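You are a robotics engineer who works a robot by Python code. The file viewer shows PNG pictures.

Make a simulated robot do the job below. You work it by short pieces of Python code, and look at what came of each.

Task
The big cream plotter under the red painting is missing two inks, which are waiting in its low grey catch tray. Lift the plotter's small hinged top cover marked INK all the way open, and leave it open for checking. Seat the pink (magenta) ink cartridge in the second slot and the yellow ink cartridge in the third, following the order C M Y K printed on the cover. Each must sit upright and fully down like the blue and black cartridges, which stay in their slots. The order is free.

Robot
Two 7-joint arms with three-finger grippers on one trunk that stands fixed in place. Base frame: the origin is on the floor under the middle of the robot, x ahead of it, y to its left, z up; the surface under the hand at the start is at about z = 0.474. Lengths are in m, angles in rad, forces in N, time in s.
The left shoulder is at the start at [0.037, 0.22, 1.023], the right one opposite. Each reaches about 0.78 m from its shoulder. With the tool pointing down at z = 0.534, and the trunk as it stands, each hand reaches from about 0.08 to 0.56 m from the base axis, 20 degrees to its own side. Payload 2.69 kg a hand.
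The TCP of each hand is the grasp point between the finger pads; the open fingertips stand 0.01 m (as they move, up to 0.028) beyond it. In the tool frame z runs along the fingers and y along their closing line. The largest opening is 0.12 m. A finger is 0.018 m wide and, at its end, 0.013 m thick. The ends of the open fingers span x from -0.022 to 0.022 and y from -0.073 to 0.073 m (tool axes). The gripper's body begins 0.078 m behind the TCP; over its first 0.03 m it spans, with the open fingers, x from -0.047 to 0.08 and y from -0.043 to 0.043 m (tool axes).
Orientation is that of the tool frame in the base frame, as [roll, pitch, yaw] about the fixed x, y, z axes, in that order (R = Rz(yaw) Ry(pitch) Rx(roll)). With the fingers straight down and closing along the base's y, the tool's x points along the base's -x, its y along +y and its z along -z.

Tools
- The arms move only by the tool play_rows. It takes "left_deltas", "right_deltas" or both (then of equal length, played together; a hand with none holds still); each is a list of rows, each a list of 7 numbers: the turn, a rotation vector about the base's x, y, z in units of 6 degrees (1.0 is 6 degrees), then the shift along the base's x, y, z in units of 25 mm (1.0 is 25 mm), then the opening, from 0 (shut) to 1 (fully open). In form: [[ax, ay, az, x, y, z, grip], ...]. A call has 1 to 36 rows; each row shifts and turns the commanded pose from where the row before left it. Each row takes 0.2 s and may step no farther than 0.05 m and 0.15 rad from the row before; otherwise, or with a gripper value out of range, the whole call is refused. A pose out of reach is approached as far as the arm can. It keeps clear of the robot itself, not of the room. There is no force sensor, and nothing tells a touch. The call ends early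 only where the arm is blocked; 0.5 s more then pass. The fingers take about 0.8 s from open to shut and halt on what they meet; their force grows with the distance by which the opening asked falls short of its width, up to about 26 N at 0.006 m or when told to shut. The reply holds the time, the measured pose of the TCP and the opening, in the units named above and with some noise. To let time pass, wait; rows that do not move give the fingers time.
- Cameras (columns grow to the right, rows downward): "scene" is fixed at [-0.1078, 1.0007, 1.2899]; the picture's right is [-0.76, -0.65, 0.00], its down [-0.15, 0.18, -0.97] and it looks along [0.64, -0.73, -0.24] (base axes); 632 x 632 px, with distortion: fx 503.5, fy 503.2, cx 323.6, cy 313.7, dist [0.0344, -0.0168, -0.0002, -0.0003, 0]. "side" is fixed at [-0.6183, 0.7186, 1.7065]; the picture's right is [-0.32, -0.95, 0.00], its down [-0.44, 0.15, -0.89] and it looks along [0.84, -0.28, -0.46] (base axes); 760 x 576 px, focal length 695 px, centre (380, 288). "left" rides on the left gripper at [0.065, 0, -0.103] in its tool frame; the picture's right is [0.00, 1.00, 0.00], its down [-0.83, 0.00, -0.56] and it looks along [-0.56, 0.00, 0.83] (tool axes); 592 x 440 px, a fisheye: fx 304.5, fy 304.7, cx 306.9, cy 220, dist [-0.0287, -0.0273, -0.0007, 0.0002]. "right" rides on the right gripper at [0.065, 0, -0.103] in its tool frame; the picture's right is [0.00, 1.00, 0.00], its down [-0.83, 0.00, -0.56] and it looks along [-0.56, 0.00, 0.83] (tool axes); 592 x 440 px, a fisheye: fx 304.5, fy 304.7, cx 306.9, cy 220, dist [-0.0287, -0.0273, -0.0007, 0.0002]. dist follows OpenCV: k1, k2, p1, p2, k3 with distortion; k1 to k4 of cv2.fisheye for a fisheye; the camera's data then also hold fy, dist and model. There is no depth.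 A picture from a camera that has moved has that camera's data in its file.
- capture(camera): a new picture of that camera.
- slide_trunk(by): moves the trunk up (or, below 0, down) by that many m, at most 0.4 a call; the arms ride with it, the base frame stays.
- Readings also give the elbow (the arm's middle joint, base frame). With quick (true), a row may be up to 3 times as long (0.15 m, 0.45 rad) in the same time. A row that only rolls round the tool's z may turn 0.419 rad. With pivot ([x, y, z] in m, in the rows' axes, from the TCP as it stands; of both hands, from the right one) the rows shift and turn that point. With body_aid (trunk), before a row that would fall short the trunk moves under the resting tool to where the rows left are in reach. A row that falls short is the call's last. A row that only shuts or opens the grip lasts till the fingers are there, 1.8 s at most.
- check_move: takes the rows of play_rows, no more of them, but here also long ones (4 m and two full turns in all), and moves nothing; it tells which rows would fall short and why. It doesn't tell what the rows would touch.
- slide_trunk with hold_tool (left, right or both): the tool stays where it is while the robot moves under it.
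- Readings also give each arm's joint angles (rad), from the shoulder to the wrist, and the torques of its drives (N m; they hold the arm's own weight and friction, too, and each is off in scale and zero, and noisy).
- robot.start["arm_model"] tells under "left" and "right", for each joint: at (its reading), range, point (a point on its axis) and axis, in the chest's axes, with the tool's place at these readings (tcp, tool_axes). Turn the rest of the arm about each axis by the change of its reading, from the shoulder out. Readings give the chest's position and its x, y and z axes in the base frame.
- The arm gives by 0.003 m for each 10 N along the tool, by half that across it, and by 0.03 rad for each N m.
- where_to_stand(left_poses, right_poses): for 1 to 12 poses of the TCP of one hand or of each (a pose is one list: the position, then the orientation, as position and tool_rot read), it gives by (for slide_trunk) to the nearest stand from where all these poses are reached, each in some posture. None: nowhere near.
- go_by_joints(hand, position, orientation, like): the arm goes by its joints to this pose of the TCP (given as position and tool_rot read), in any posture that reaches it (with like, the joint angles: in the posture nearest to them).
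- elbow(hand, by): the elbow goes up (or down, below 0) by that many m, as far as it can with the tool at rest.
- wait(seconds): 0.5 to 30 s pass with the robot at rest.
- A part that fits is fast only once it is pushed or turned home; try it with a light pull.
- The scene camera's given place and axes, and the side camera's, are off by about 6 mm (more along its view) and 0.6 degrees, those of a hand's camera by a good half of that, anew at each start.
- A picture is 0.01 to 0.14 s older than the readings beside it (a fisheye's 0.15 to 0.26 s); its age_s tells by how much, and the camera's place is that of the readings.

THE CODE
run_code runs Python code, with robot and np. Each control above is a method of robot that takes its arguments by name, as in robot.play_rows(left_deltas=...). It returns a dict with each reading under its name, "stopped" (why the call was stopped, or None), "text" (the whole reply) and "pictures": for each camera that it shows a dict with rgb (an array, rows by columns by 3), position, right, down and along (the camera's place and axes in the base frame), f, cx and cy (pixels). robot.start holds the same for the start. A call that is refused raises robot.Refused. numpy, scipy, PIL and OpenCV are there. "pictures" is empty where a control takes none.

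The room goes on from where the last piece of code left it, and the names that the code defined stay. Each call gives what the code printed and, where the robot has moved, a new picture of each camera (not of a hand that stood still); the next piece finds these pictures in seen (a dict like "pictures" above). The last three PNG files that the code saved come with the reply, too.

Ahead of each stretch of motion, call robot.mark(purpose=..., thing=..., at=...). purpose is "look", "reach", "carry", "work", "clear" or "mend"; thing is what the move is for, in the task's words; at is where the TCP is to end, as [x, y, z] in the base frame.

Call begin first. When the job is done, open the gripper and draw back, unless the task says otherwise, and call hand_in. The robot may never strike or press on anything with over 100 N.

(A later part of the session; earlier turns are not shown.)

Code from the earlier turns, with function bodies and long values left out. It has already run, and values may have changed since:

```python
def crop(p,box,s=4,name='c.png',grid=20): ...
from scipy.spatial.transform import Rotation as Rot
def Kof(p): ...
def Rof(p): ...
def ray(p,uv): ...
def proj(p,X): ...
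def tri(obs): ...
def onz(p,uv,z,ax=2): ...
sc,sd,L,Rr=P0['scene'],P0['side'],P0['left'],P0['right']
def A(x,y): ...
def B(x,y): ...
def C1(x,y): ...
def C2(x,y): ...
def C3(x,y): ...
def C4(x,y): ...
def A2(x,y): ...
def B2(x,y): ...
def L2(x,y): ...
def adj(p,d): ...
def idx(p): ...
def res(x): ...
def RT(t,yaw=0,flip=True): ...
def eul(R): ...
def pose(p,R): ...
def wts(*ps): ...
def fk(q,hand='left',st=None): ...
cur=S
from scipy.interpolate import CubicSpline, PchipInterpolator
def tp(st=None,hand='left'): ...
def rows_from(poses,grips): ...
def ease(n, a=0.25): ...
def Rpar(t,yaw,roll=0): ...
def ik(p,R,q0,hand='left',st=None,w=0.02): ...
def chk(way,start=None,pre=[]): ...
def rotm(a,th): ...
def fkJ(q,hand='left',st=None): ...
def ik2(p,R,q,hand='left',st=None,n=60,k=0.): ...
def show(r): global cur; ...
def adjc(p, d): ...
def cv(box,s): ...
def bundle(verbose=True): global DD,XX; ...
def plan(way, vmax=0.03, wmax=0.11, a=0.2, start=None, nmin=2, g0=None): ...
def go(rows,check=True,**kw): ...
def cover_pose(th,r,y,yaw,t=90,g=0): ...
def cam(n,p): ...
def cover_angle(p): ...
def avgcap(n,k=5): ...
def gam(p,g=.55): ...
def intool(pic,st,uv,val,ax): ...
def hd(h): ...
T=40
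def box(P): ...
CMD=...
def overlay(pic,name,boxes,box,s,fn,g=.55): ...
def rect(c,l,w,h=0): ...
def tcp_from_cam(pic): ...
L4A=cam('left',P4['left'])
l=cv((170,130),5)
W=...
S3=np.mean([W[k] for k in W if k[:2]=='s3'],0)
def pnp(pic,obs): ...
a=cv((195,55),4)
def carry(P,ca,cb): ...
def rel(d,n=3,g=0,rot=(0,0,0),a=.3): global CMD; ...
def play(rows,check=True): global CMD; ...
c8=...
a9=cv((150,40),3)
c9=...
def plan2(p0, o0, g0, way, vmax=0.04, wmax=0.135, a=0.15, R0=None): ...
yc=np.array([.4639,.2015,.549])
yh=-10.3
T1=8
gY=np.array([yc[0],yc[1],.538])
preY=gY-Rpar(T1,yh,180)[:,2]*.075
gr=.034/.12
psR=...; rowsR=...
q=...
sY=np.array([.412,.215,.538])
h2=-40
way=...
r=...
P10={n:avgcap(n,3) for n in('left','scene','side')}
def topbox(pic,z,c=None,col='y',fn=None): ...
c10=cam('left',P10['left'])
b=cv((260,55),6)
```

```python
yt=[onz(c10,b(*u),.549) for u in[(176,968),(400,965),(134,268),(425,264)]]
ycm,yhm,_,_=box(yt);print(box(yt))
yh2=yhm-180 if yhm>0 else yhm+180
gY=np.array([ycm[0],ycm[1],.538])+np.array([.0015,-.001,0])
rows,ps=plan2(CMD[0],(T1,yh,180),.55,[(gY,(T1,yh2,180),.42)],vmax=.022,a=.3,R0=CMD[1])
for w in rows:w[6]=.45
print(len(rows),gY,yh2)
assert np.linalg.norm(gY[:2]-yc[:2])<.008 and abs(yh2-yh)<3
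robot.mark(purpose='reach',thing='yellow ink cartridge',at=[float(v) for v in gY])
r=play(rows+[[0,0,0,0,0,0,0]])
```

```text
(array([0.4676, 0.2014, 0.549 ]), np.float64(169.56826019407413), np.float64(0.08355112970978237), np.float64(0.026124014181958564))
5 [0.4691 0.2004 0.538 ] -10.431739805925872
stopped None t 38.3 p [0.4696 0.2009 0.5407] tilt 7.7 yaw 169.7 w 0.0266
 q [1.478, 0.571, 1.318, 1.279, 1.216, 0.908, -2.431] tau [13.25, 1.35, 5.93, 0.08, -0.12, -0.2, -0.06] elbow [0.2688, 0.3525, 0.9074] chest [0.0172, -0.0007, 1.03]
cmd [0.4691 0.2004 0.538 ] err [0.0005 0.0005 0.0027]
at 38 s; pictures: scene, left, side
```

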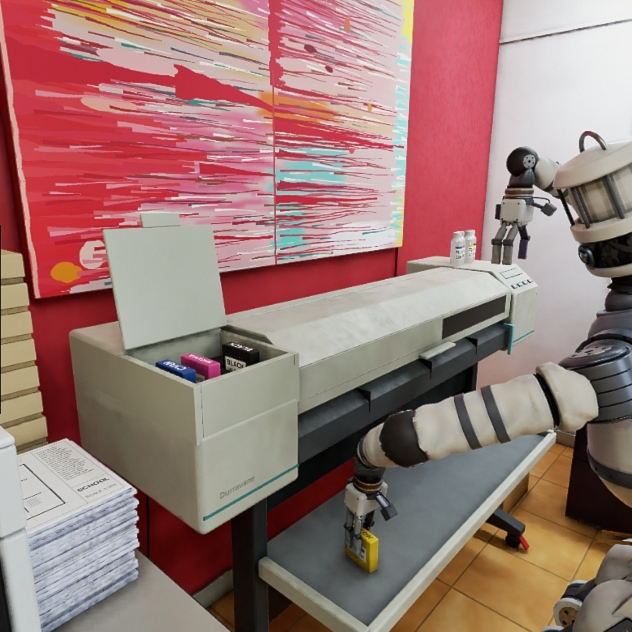

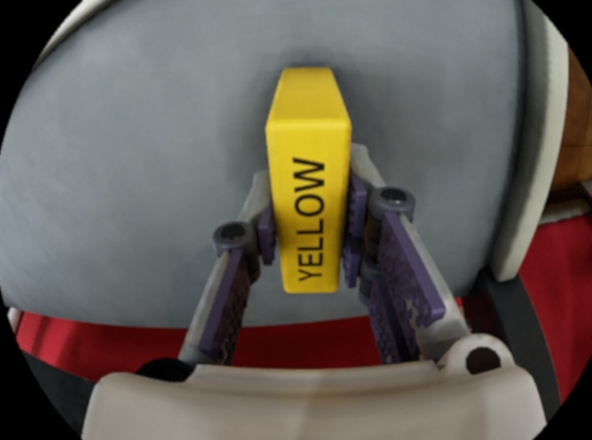

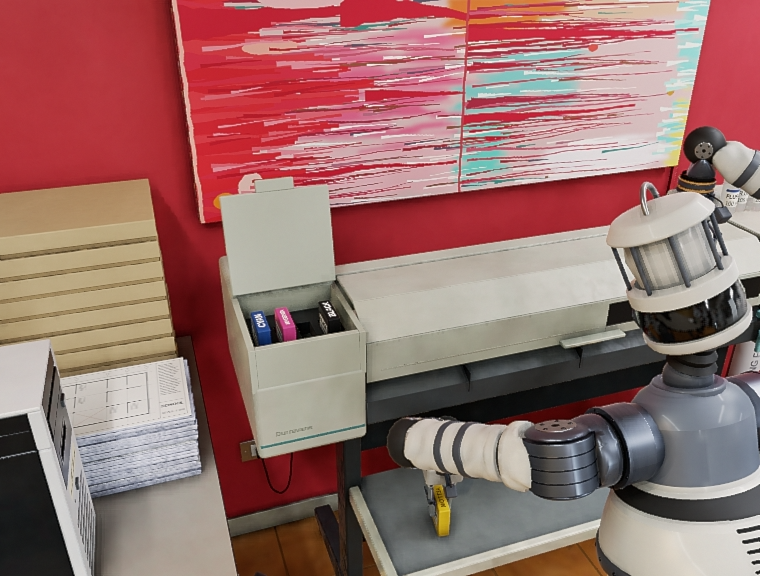

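```python
h2=-40;sY=np.array([.413,.215,.5375])
rows,ps=plan2(CMD[0],(T1,yh2,180),0,[((.463,.202,.551),(T1,yh2+4,180),0),((.432,.21,.555),(T1,yh2+55,180),0),((.414,.215,.552),(T1,h2+177,180),0),(sY,(T1,h2+180,180),0)],vmax=.008,wmax=.145,a=.12,R0=CMD[1])
print(len(rows));print(np.array([np.r_[p,p-R[:,2]*.22] for p,R in ps]))
robot.mark(purpose='work',thing='yellow ink cartridge: turn its contact to the front like the others',at=[float(v) for v in sY])
r=play(rows)
```

```text
23
[[0.4691 0.2004 0.538  0.439  0.2059 0.7559]
 [0.4681 0.2007 0.5412 0.4379 0.206  0.759 ]
 [0.4659 0.2012 0.547  0.4357 0.2059 0.7648]
 [0.4605 0.2026 0.5518 0.43   0.2048 0.7696]
 [0.4539 0.2043 0.5531 0.4234 0.2022 0.771 ]
 [0.4483 0.2058 0.5539 0.4184 0.1993 0.7717]
 [0.4434 0.207  0.5544 0.4146 0.1964 0.7722]
 [0.4389 0.2082 0.5547 0.412  0.1936 0.7726]
 [0.435  0.2092 0.5549 0.4104 0.191  0.7728]
 [0.432  0.21   0.555  0.4102 0.1885 0.7729]
 [0.4297 0.2107 0.555  0.4112 0.1863 0.7728]
 [0.4277 0.2112 0.555  0.4128 0.1845 0.7728]
 [0.4259 0.2118 0.5549 0.4149 0.1832 0.7728]
 [0.4243 0.2123 0.5548 0.4175 0.1824 0.7727]
 [0.4228 0.2127 0.5547 0.4203 0.1822 0.7726]
 [0.4214 0.2132 0.5546 0.4232 0.1826 0.7724]
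 [0.42   0.2136 0.5544 0.4262 0.1836 0.7722]
 [0.4187 0.214  0.5541 0.4291 0.1852 0.772 ]
 [0.4175 0.2144 0.5538 0.4318 0.1873 0.7717]
 [0.4162 0.2147 0.5533 0.4341 0.1899 0.7712]
 [0.4147 0.215  0.5526 0.436  0.193  0.7704]
 [0.4134 0.215  0.5471 0.4365 0.1948 0.7649]
 [0.4131 0.215  0.5409 0.4365 0.1952 0.7587]
 [0.413  0.215  0.5375 0.4365 0.1953 0.7554]]
stopped None t 43.4 p [0.4132 0.2172 0.5402] tilt 7.7 yaw -39.9 w 0.0266
 q [1.274, 0.576, 1.67, 1.306, 1.117, 1.328, 0.093] tau [11.5, 1.34, 5.14, 1.21, 0.11, 0.15, 0.04] elbow [0.2491, 0.3538, 0.8686] chest [0.0173, -0.0008, 1.0293]
cmd [0.413  0.215  0.5375] err [0.0002 0.0022 0.0027]
at 43 s; pictures: scene, left, side
```

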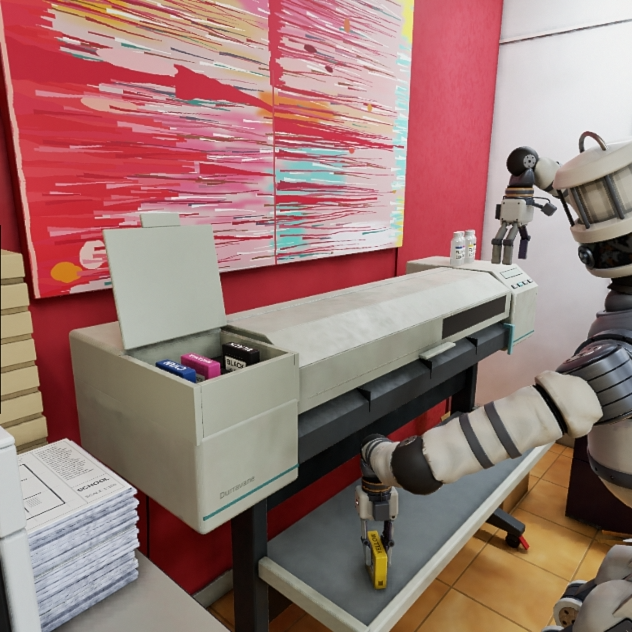

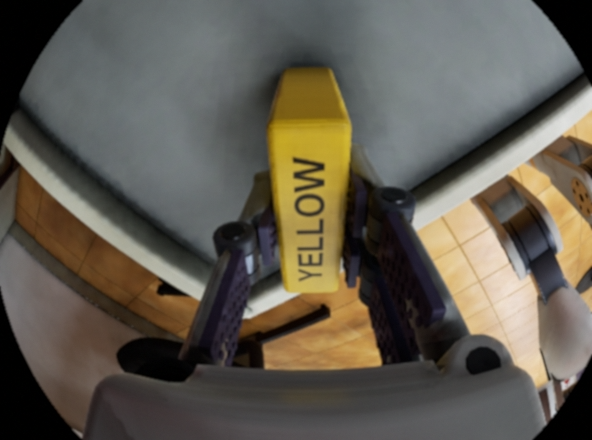

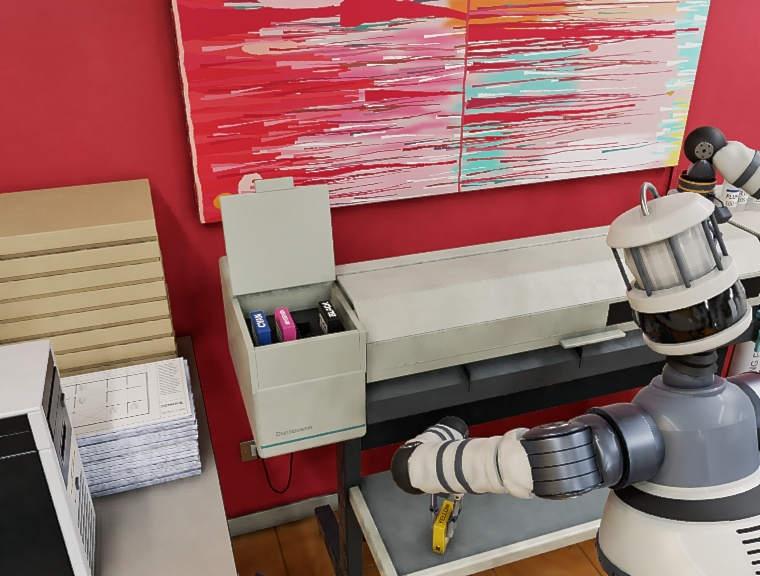

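```python
g2=CMD[0]-hd(h2)*.0195;g2[2]=.5405
rows,ps=plan2(CMD[0],(-T1,h2,0),.45,[(g2,(T,h2,0),.45)],wmax=.14,a=.25,R0=CMD[1])
print(len(rows),g2)
robot.mark(purpose='reach',thing='yellow ink cartridge: tilted grip for the slot',at=[float(v) for v in g2])
r=play([[0,0,0,0,0,0,.45]]+rows+[[0,0,0,0,0,0,0]])
```

```text
7 [0.3981 0.2275 0.5405]
stopped None t 46.8 p [0.3964 0.2284 0.5423] tilt 39.8 yaw -40.1 w 0.0259
 q [0.829, 1.042, 1.836, 1.703, 0.672, 0.3, 0.286] tau [7.27, 6.62, 5.16, 2.79, -0.05, -0.83, -0.04] elbow [0.1216, 0.4578, 0.8776] chest [0.0176, -0.0007, 1.0292]
cmd [0.3981 0.2275 0.5405] err [-0.0017  0.0009  0.0018]
at 47 s; pictures: scene, left, side
```

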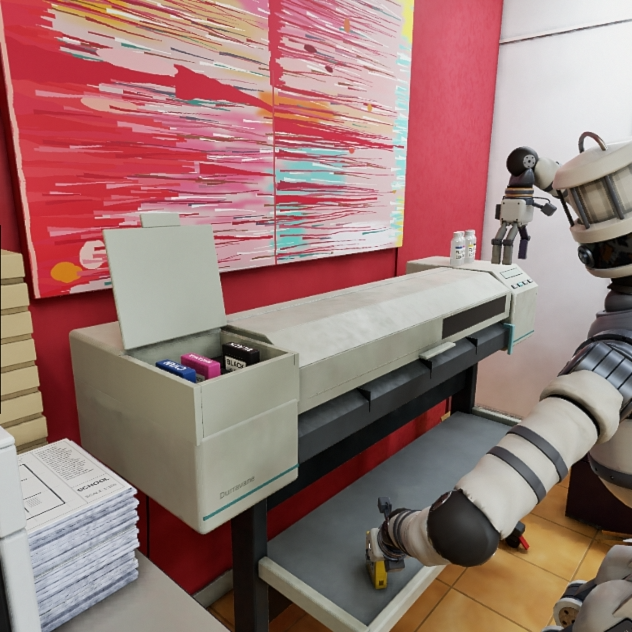

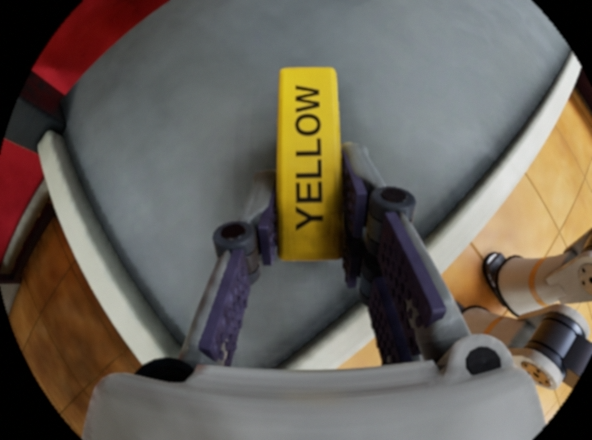

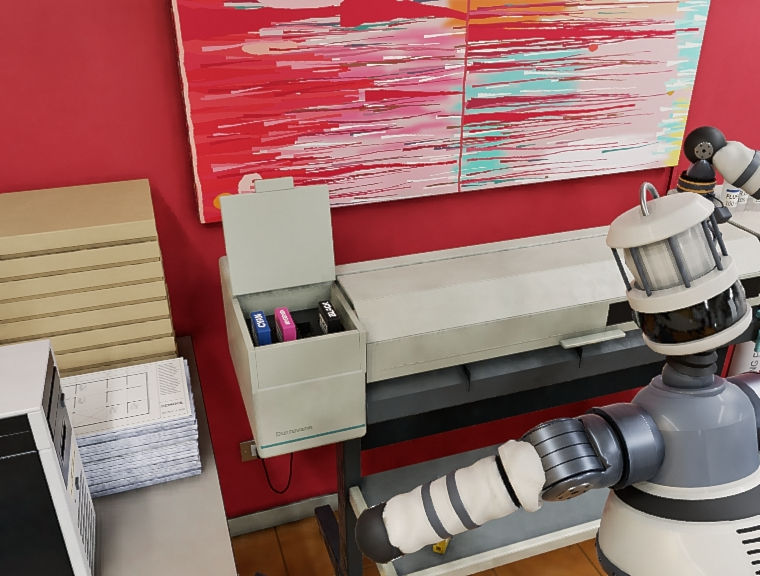

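```python
P11={'left':avgcap('left',3)};st11=cur
rows,ps=plan([((.396,.235,.59),T,-38,0),((.39,.29,.72),T,-25,0),((.39,.385,.94),T,-7,0),((.403,.43,1.065),T,0,0),((.463,.447,1.10),T,0,0),((.548,.451,1.092),T,0,0),((.5915,.4512,1.03),T,0,0)],vmax=.036,a=.18,start=CMD)
print(len(rows));print(np.array([p for p,R in ps]))
robot.mark(purpose='carry',thing='yellow ink cartridge',at=[.5915,.452,.99])
r=play(rows)
if r:
    P12={'left':avgcap('left')};st12=cur
    crop(gam(P12['left']),(115,50,435,280),4,'a.png',10)
```

```text
25
[[0.3981 0.2275 0.5405]
 [0.3975 0.2289 0.5533]
 [0.3967 0.2319 0.5738]
 [0.3955 0.2378 0.6013]
 [0.3936 0.2495 0.6344]
 [0.3916 0.2645 0.6667]
 [0.3903 0.2804 0.6989]
 [0.39   0.2949 0.7313]
 [0.39   0.3091 0.7638]
 [0.39   0.3235 0.7962]
 [0.39   0.338  0.8287]
 [0.39   0.3522 0.8611]
 [0.39   0.3662 0.8937]
 [0.39   0.3796 0.9264]
 [0.3903 0.3925 0.9602]
 [0.3924 0.4053 0.9967]
 [0.3962 0.4173 1.0319]
 [0.4018 0.4282 1.0608]
 [0.4202 0.4384 1.084 ]
 [0.4562 0.4462 1.0994]
 [0.4918 0.449  1.099 ]
 [0.5293 0.4506 1.0953]
 [0.5577 0.4511 1.0874]
 [0.5756 0.4512 1.0663]
 [0.5862 0.4512 1.0446]
 [0.5915 0.4512 1.03  ]]
stopped None t 52.2 p [0.5907 0.4539 1.0318] tilt 40.0 yaw 0.1 w 0.0259
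 q [2.105, 0.983, 1.969, 1.1, 1.344, 1.414, 0.082] tau [13.53, -1.24, 6.52, 1.46, 0.03, -1.2, 0.0] elbow [0.2175, 0.4487, 1.0677] chest [0.0176, -0.0006, 1.0292]
cmd [0.5915 0.4512 1.03  ] err [-0.0008  0.0027  0.0018]
at 52 s; pictures: scene, left, side, a.png
```

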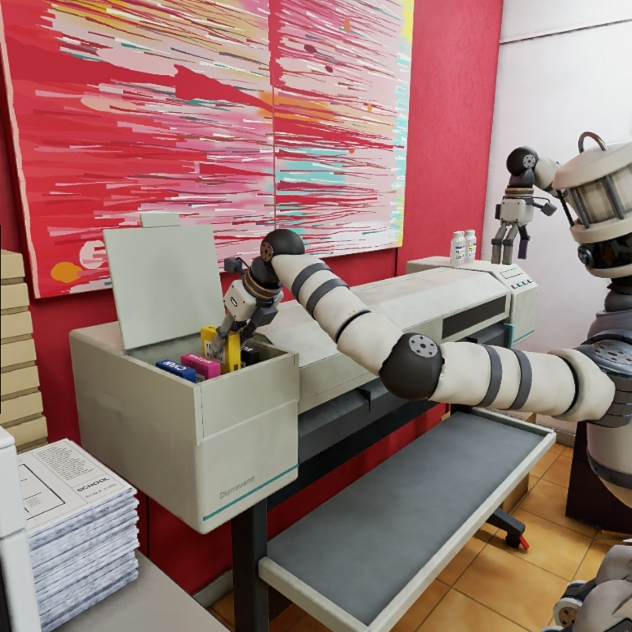

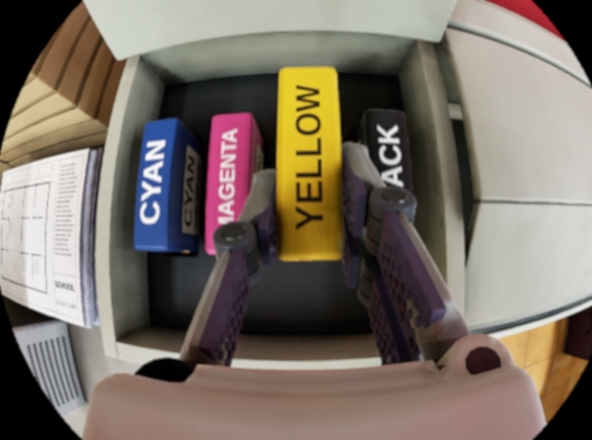

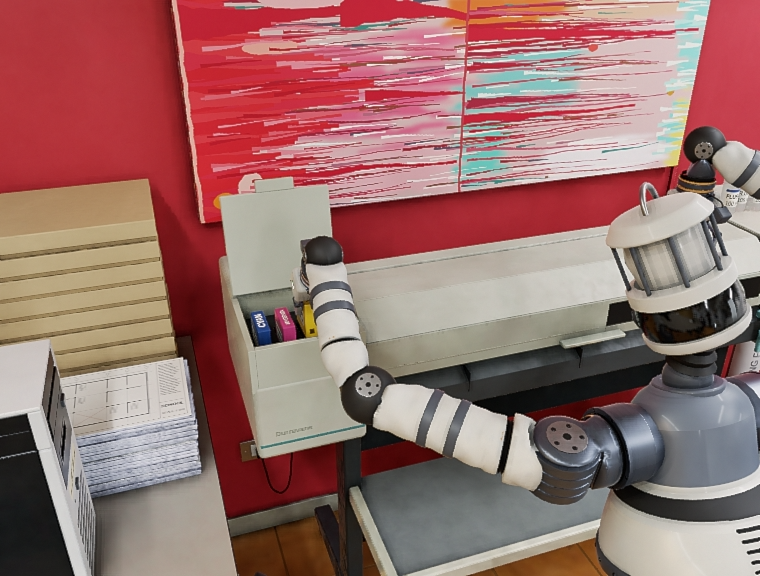

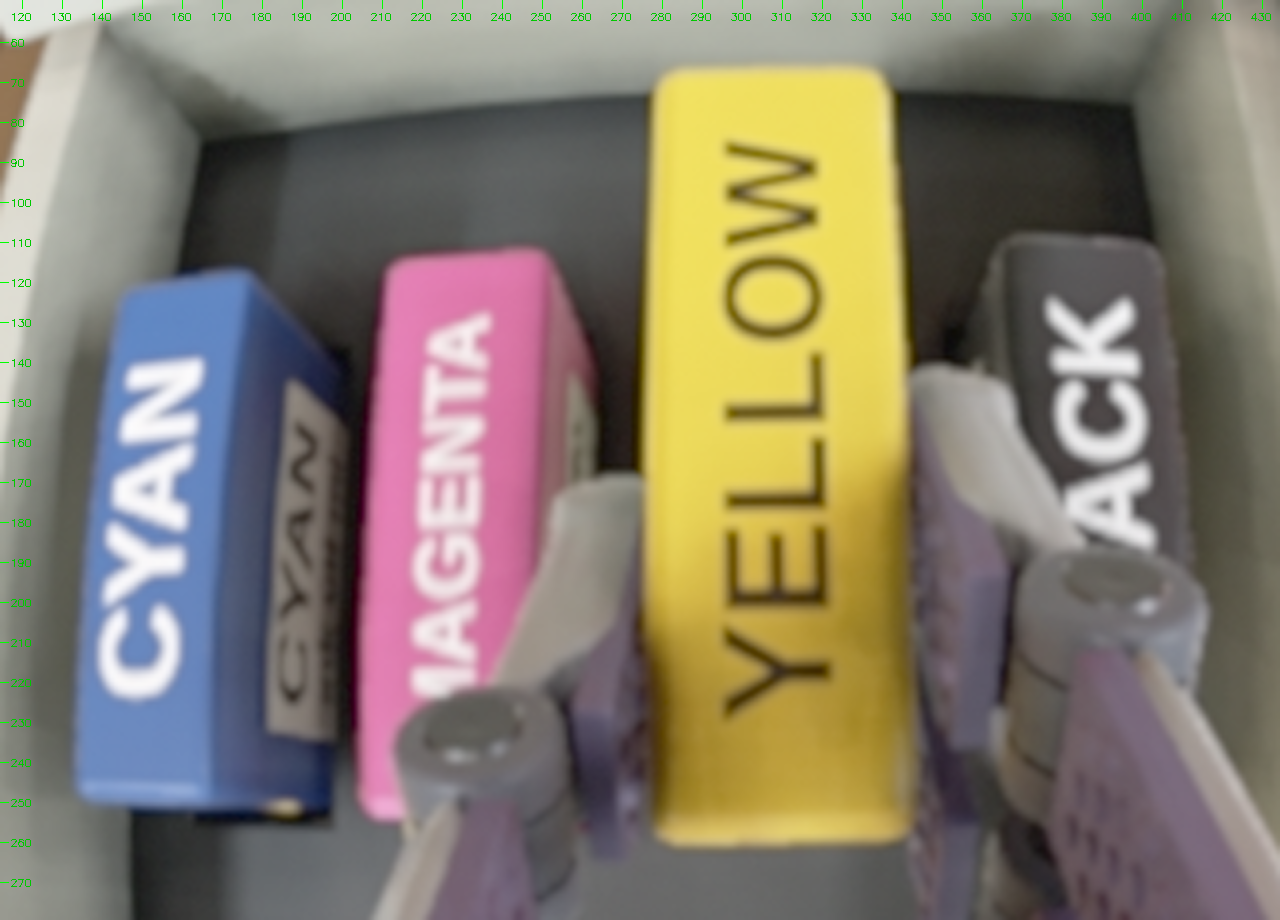

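```python
a12=cv((115,50),4)
W['s1nr']=onz(L4A,l(290,711),.9505);W['Cbot']=onz(c9,a9(107,543),.997);W['Cnl']=onz(c9,a9(37,657),.997);W['Kfr']=onz(L4A,l(1096,122),.997)
W['plL']=onz(c8,a(63,84),.9505);W['plR']=onz(c8,a(1033,99),.9505)
c12=pnp(P12['left'],{'s4fl':a12(943,330),'s1fr':a12(351,346),'s1nr':a12(333,825),'Kl':a12(1046,297),'Kr':a12(1132,296),'Nl':a12(126,367),'Nr':a12(206,355),'Cfr':a12(250,266),'Cbot':a12(137,700),'Cnl':a12(77,803),'plL':a12(202,141),'plR':a12(1132,104)})
c11=cam('left',P11['left'])
top11=np.array([onz(c11,a12(*u),.549) for u in[(652,840),(914,835),(655,68),(888,66)]]);print('tray',box(top11))
print('top',box(carry(top11,c11,c12)),'\nbottom',box(carry(top11-[0,0,.075],c11,c12)),S3)
print('raw',box(carry(top11-[0,0,.075],c11,cam('left',P12['left']))))
print('magenta',box([onz(c12,a12(*u),.997) for u in[(360,818),(535,818),(386,258),(548,245)]]))
```

```text
pnp [ 0.0012 -0.0003 -0.0059 -0.0125  0.0032 -0.0026] [ 0.5  0.1  0.2  1.   0.2  1.1 -0.  -0.2  0.9 -0.3 -0.1 -0.6 -0.4  0.   0.1  1.  -0.5 -0.8 -0.1 -1.3 -0.3  0.6 -0.6 -0.1]
tray (array([0.4143, 0.2123, 0.549 ]), np.float64(-40.10855554151576), np.float64(0.08604213443989993), np.float64(0.025995609751768796))
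top (array([0.6154, 0.4534, 1.0454]), np.float64(-0.06409132757880497), np.float64(0.0860421344398999), np.float64(0.02599560975176886)) 
bottom (array([0.6146, 0.4529, 0.9704]), np.float64(-0.06409132757884185), np.float64(0.08604213443990001), np.float64(0.02599560975176883)) [0.6172 0.4536 0.9505]
raw (array([0.6174, 0.4547, 0.9651]), np.float64(-0.19039211242626133), np.float64(0.08604213443990001), np.float64(0.025995609751768813))
magenta (array([0.6166, 0.4999, 0.997 ]), np.float64(0.12279798115378733), np.float64(0.08544823352201394), np.float64(0.025871107698117356))
at 52 s; pictures: none, as the robot has not moved
```

```python
rows=rel((0,0,-.0446),8,a=.35)
for w in rows[:2]: w[3]+=.0005/.025;w[4]+=.00015/.025
r=play(rows)
P13={'left':avgcap('left',3)};st13=cur
crop(gam(P13['left']),(70,40,460,290),3,'a.png',10)
```

```text
stopped None t 54.3 p [0.5925 0.4522 0.9888] tilt 40.2 yaw 0.1 w 0.0259
 q [2.004, 1.047, 1.944, 1.206, 1.353, 1.311, 0.131] tau [11.67, -1.09, 5.55, 0.2, 0.16, -0.29, 0.01] elbow [0.2046, 0.4582, 1.047] chest [0.0174, -0.0008, 1.0293]
cmd [0.5925 0.4515 0.9854] err [0.     0.0007 0.0034]
at 54 s; pictures: scene, left, side, a.png
```

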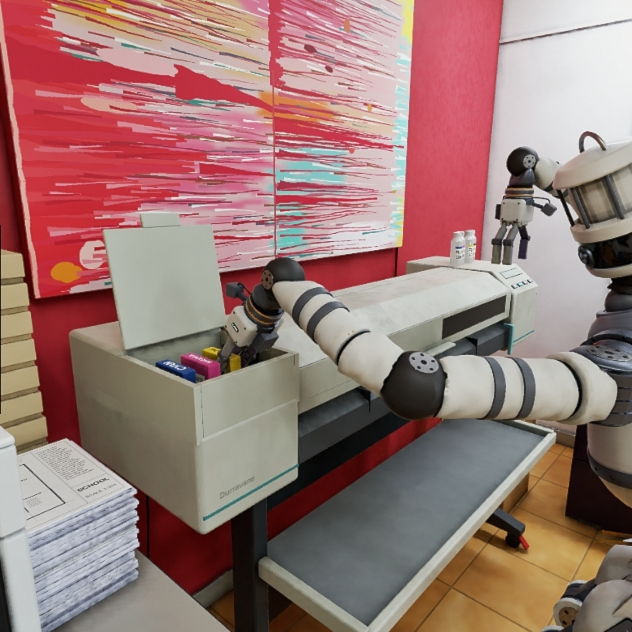

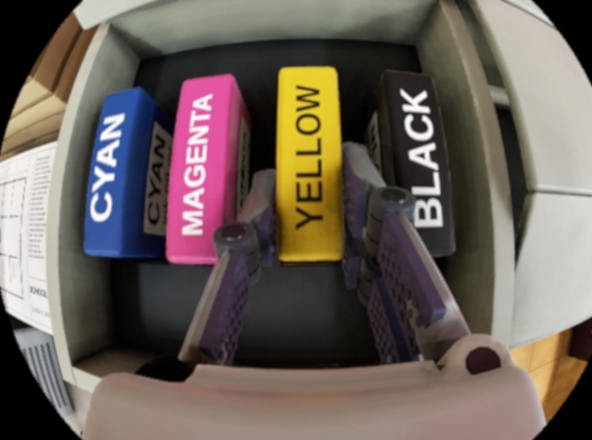

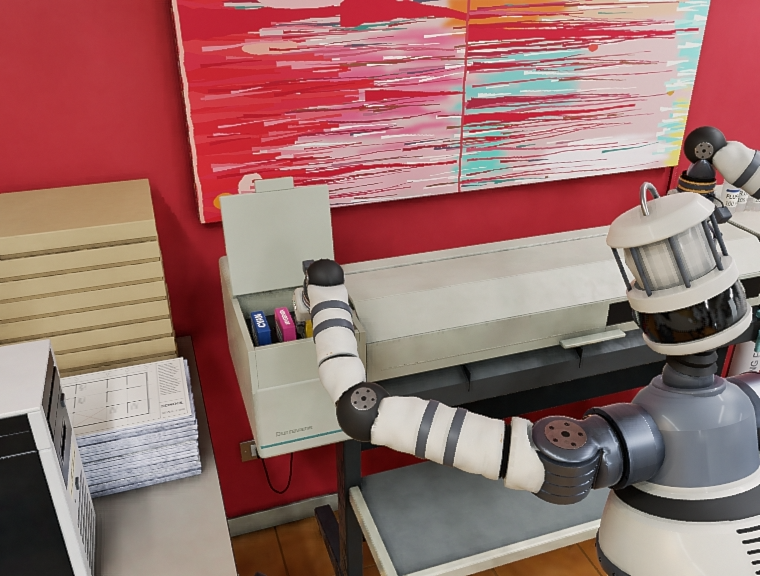

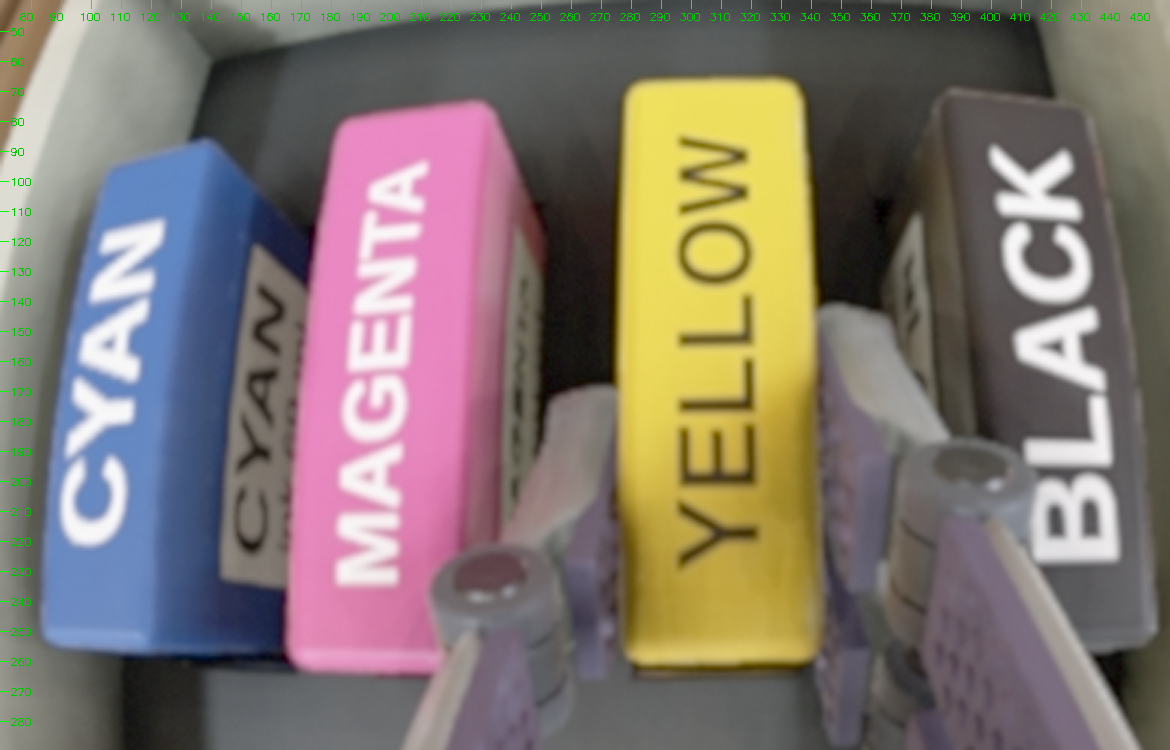

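```python
gr=.0335/.12
end=np.array([.455,.435,1.10])
rows,ps=plan([(CMD[0]+[-.02,0,.05],T,0,gr),((.53,.447,1.085),44,0,1),(end,52,0,1)],vmax=.03,a=.25,start=CMD)
for w,(p,R) in zip(rows,ps[1:]): w[6]=gr if p[2]<1.06 else 1.
print(len(rows),[w[6] for w in rows])
robot.mark(purpose='clear',thing='yellow ink cartridge',at=[float(v) for v in end])
r=play([[0,0,0,0,0,0,gr]],False)
if r['left_width']>.030: r=play(rows)
PF={n:avgcap(n) for n in('left','scene','side')}
crop(gam(PF['scene']),(145,325,285,395),8,'a.png',10)
crop(gam(PF['left']),(150,60,430,280),4,'b.png',10)
print(cover_angle(PF['scene']).round(1))
```

```text
8 [0.2791666666666667, 0.2791666666666667, 0.2791666666666667, 1.0, 1.0, 1.0, 1.0, 1.0]
stopped None t 55.2 p [0.5925 0.4534 0.9885] tilt 40.2 yaw 0.0 w 0.0336
 q [2.002, 1.047, 1.943, 1.204, 1.351, 1.309, 0.129] tau [12.6, -0.34, 6.79, 1.21, -0.09, -1.07, 0.0] elbow [0.2046, 0.4582, 1.047] chest [0.0175, -0.0008, 1.0292]
cmd [0.5925 0.4515 0.9854] err [0.     0.0019 0.0031]
stopped None t 57.2 p [0.4547 0.4365 1.1018] tilt 52.4 yaw -0.0 w 0.12
 q [2.222, 1.438, 2.033, 1.819, 1.463, 1.45, 0.363] tau [6.72, -3.64, 6.62, -1.41, -0.34, -1.1, -0.02] elbow [0.0918, 0.5077, 1.0535] chest [0.0176, -0.0007, 1.0292]
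cmd [0.455 0.435 1.1  ] err [-0.0003  0.0015  0.0018]
[ 96.6  96.2  96.2  96.5  96.9  98.1 109.4 126.4 130.7  95.6  94.8  94. ]
at 57 s; pictures: scene, left, side, a.png, b.png
```

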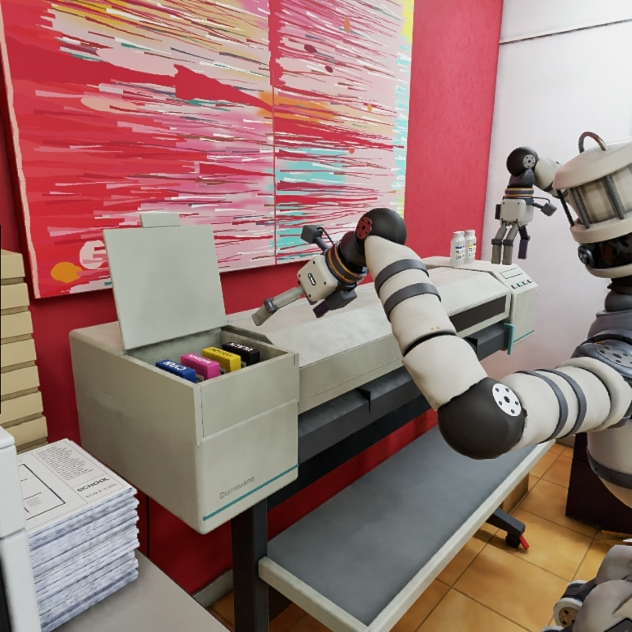

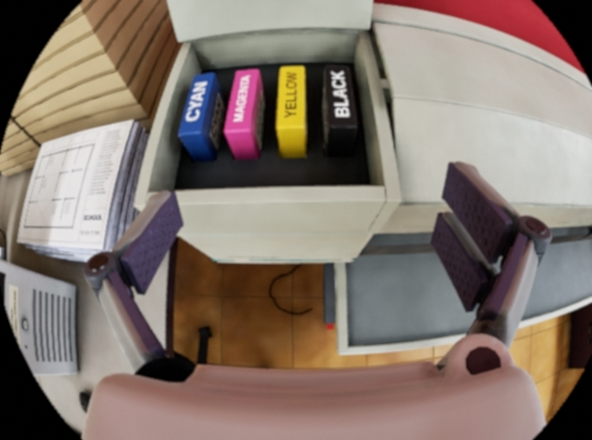

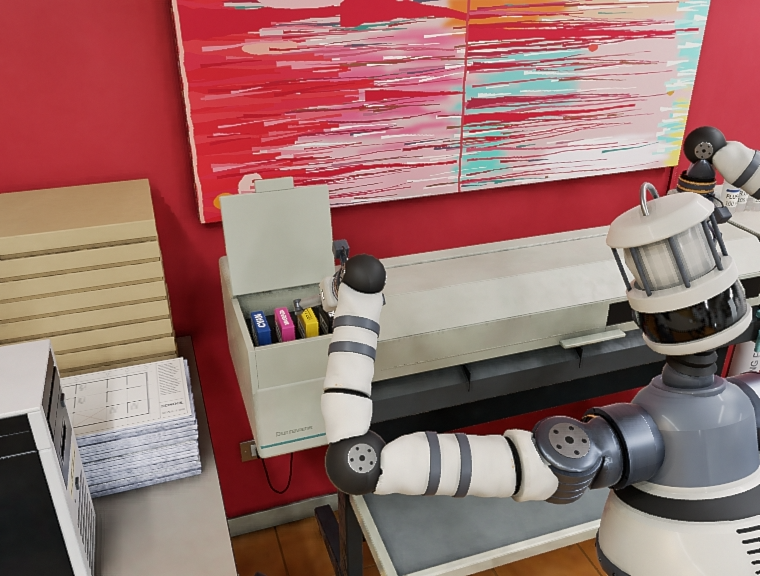

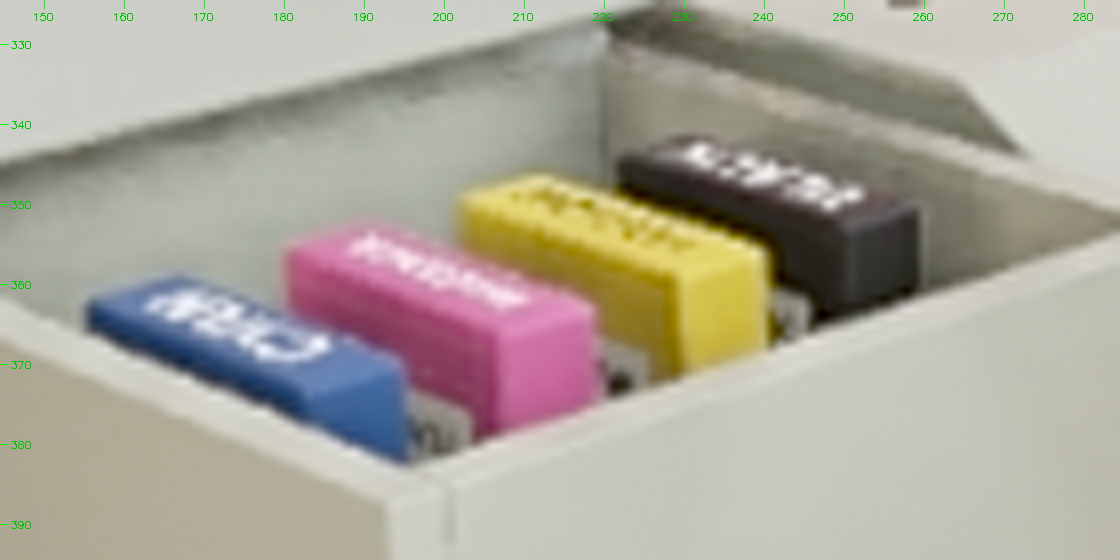

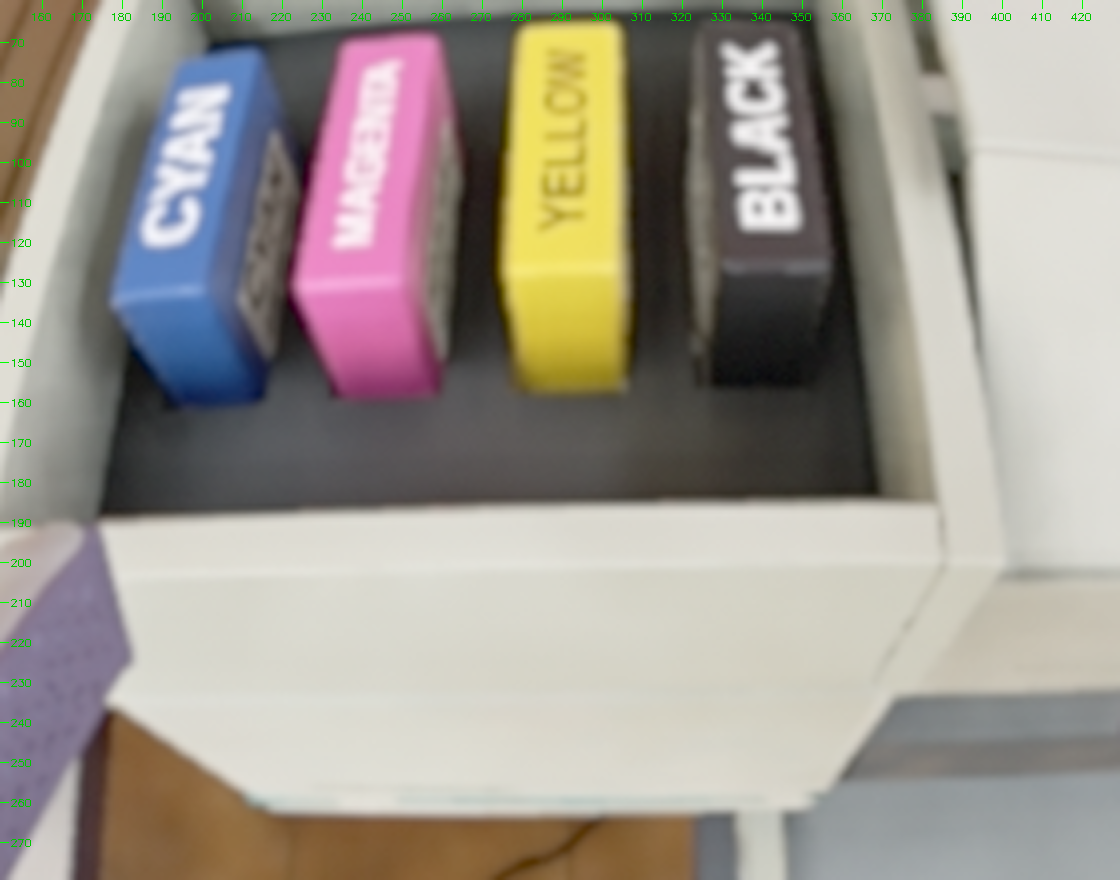

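```python
aF=cv((145,325),8);bF=cv((150,60),4);cF=cam('left',PF['left']);sF=cam('scene',sc)
for n,o in {'C':[((407,368),(204,292)),((182,273),(260,45))],'M':[((597,303),(408,281)),((375,218),(438,32))],'Y':[((772,247),(624,265)),((545,172),(620,20))],'K':[((921,205),(832,262)),((695,134),(800,20))]}.items():
    print(n,[tri([(sF,aF(*u)),(cF,bF(*v))])[0] for u,v in o])
```

```text
C [array([0.5784, 0.536 , 0.9953]), array([0.6638, 0.5353, 0.9965])]
M [array([0.5771, 0.4863, 0.9964]), array([0.6619, 0.4851, 0.997 ])]
Y [array([0.5779, 0.4367, 0.9972]), array([0.6629, 0.4362, 0.9968])]
K [array([0.5801, 0.389 , 0.9952]), array([0.6661, 0.3875, 0.9946])]
at 57 s; pictures: none, as the robot has not moved
```

Request:
hand_in()

```text
Handed in.
```

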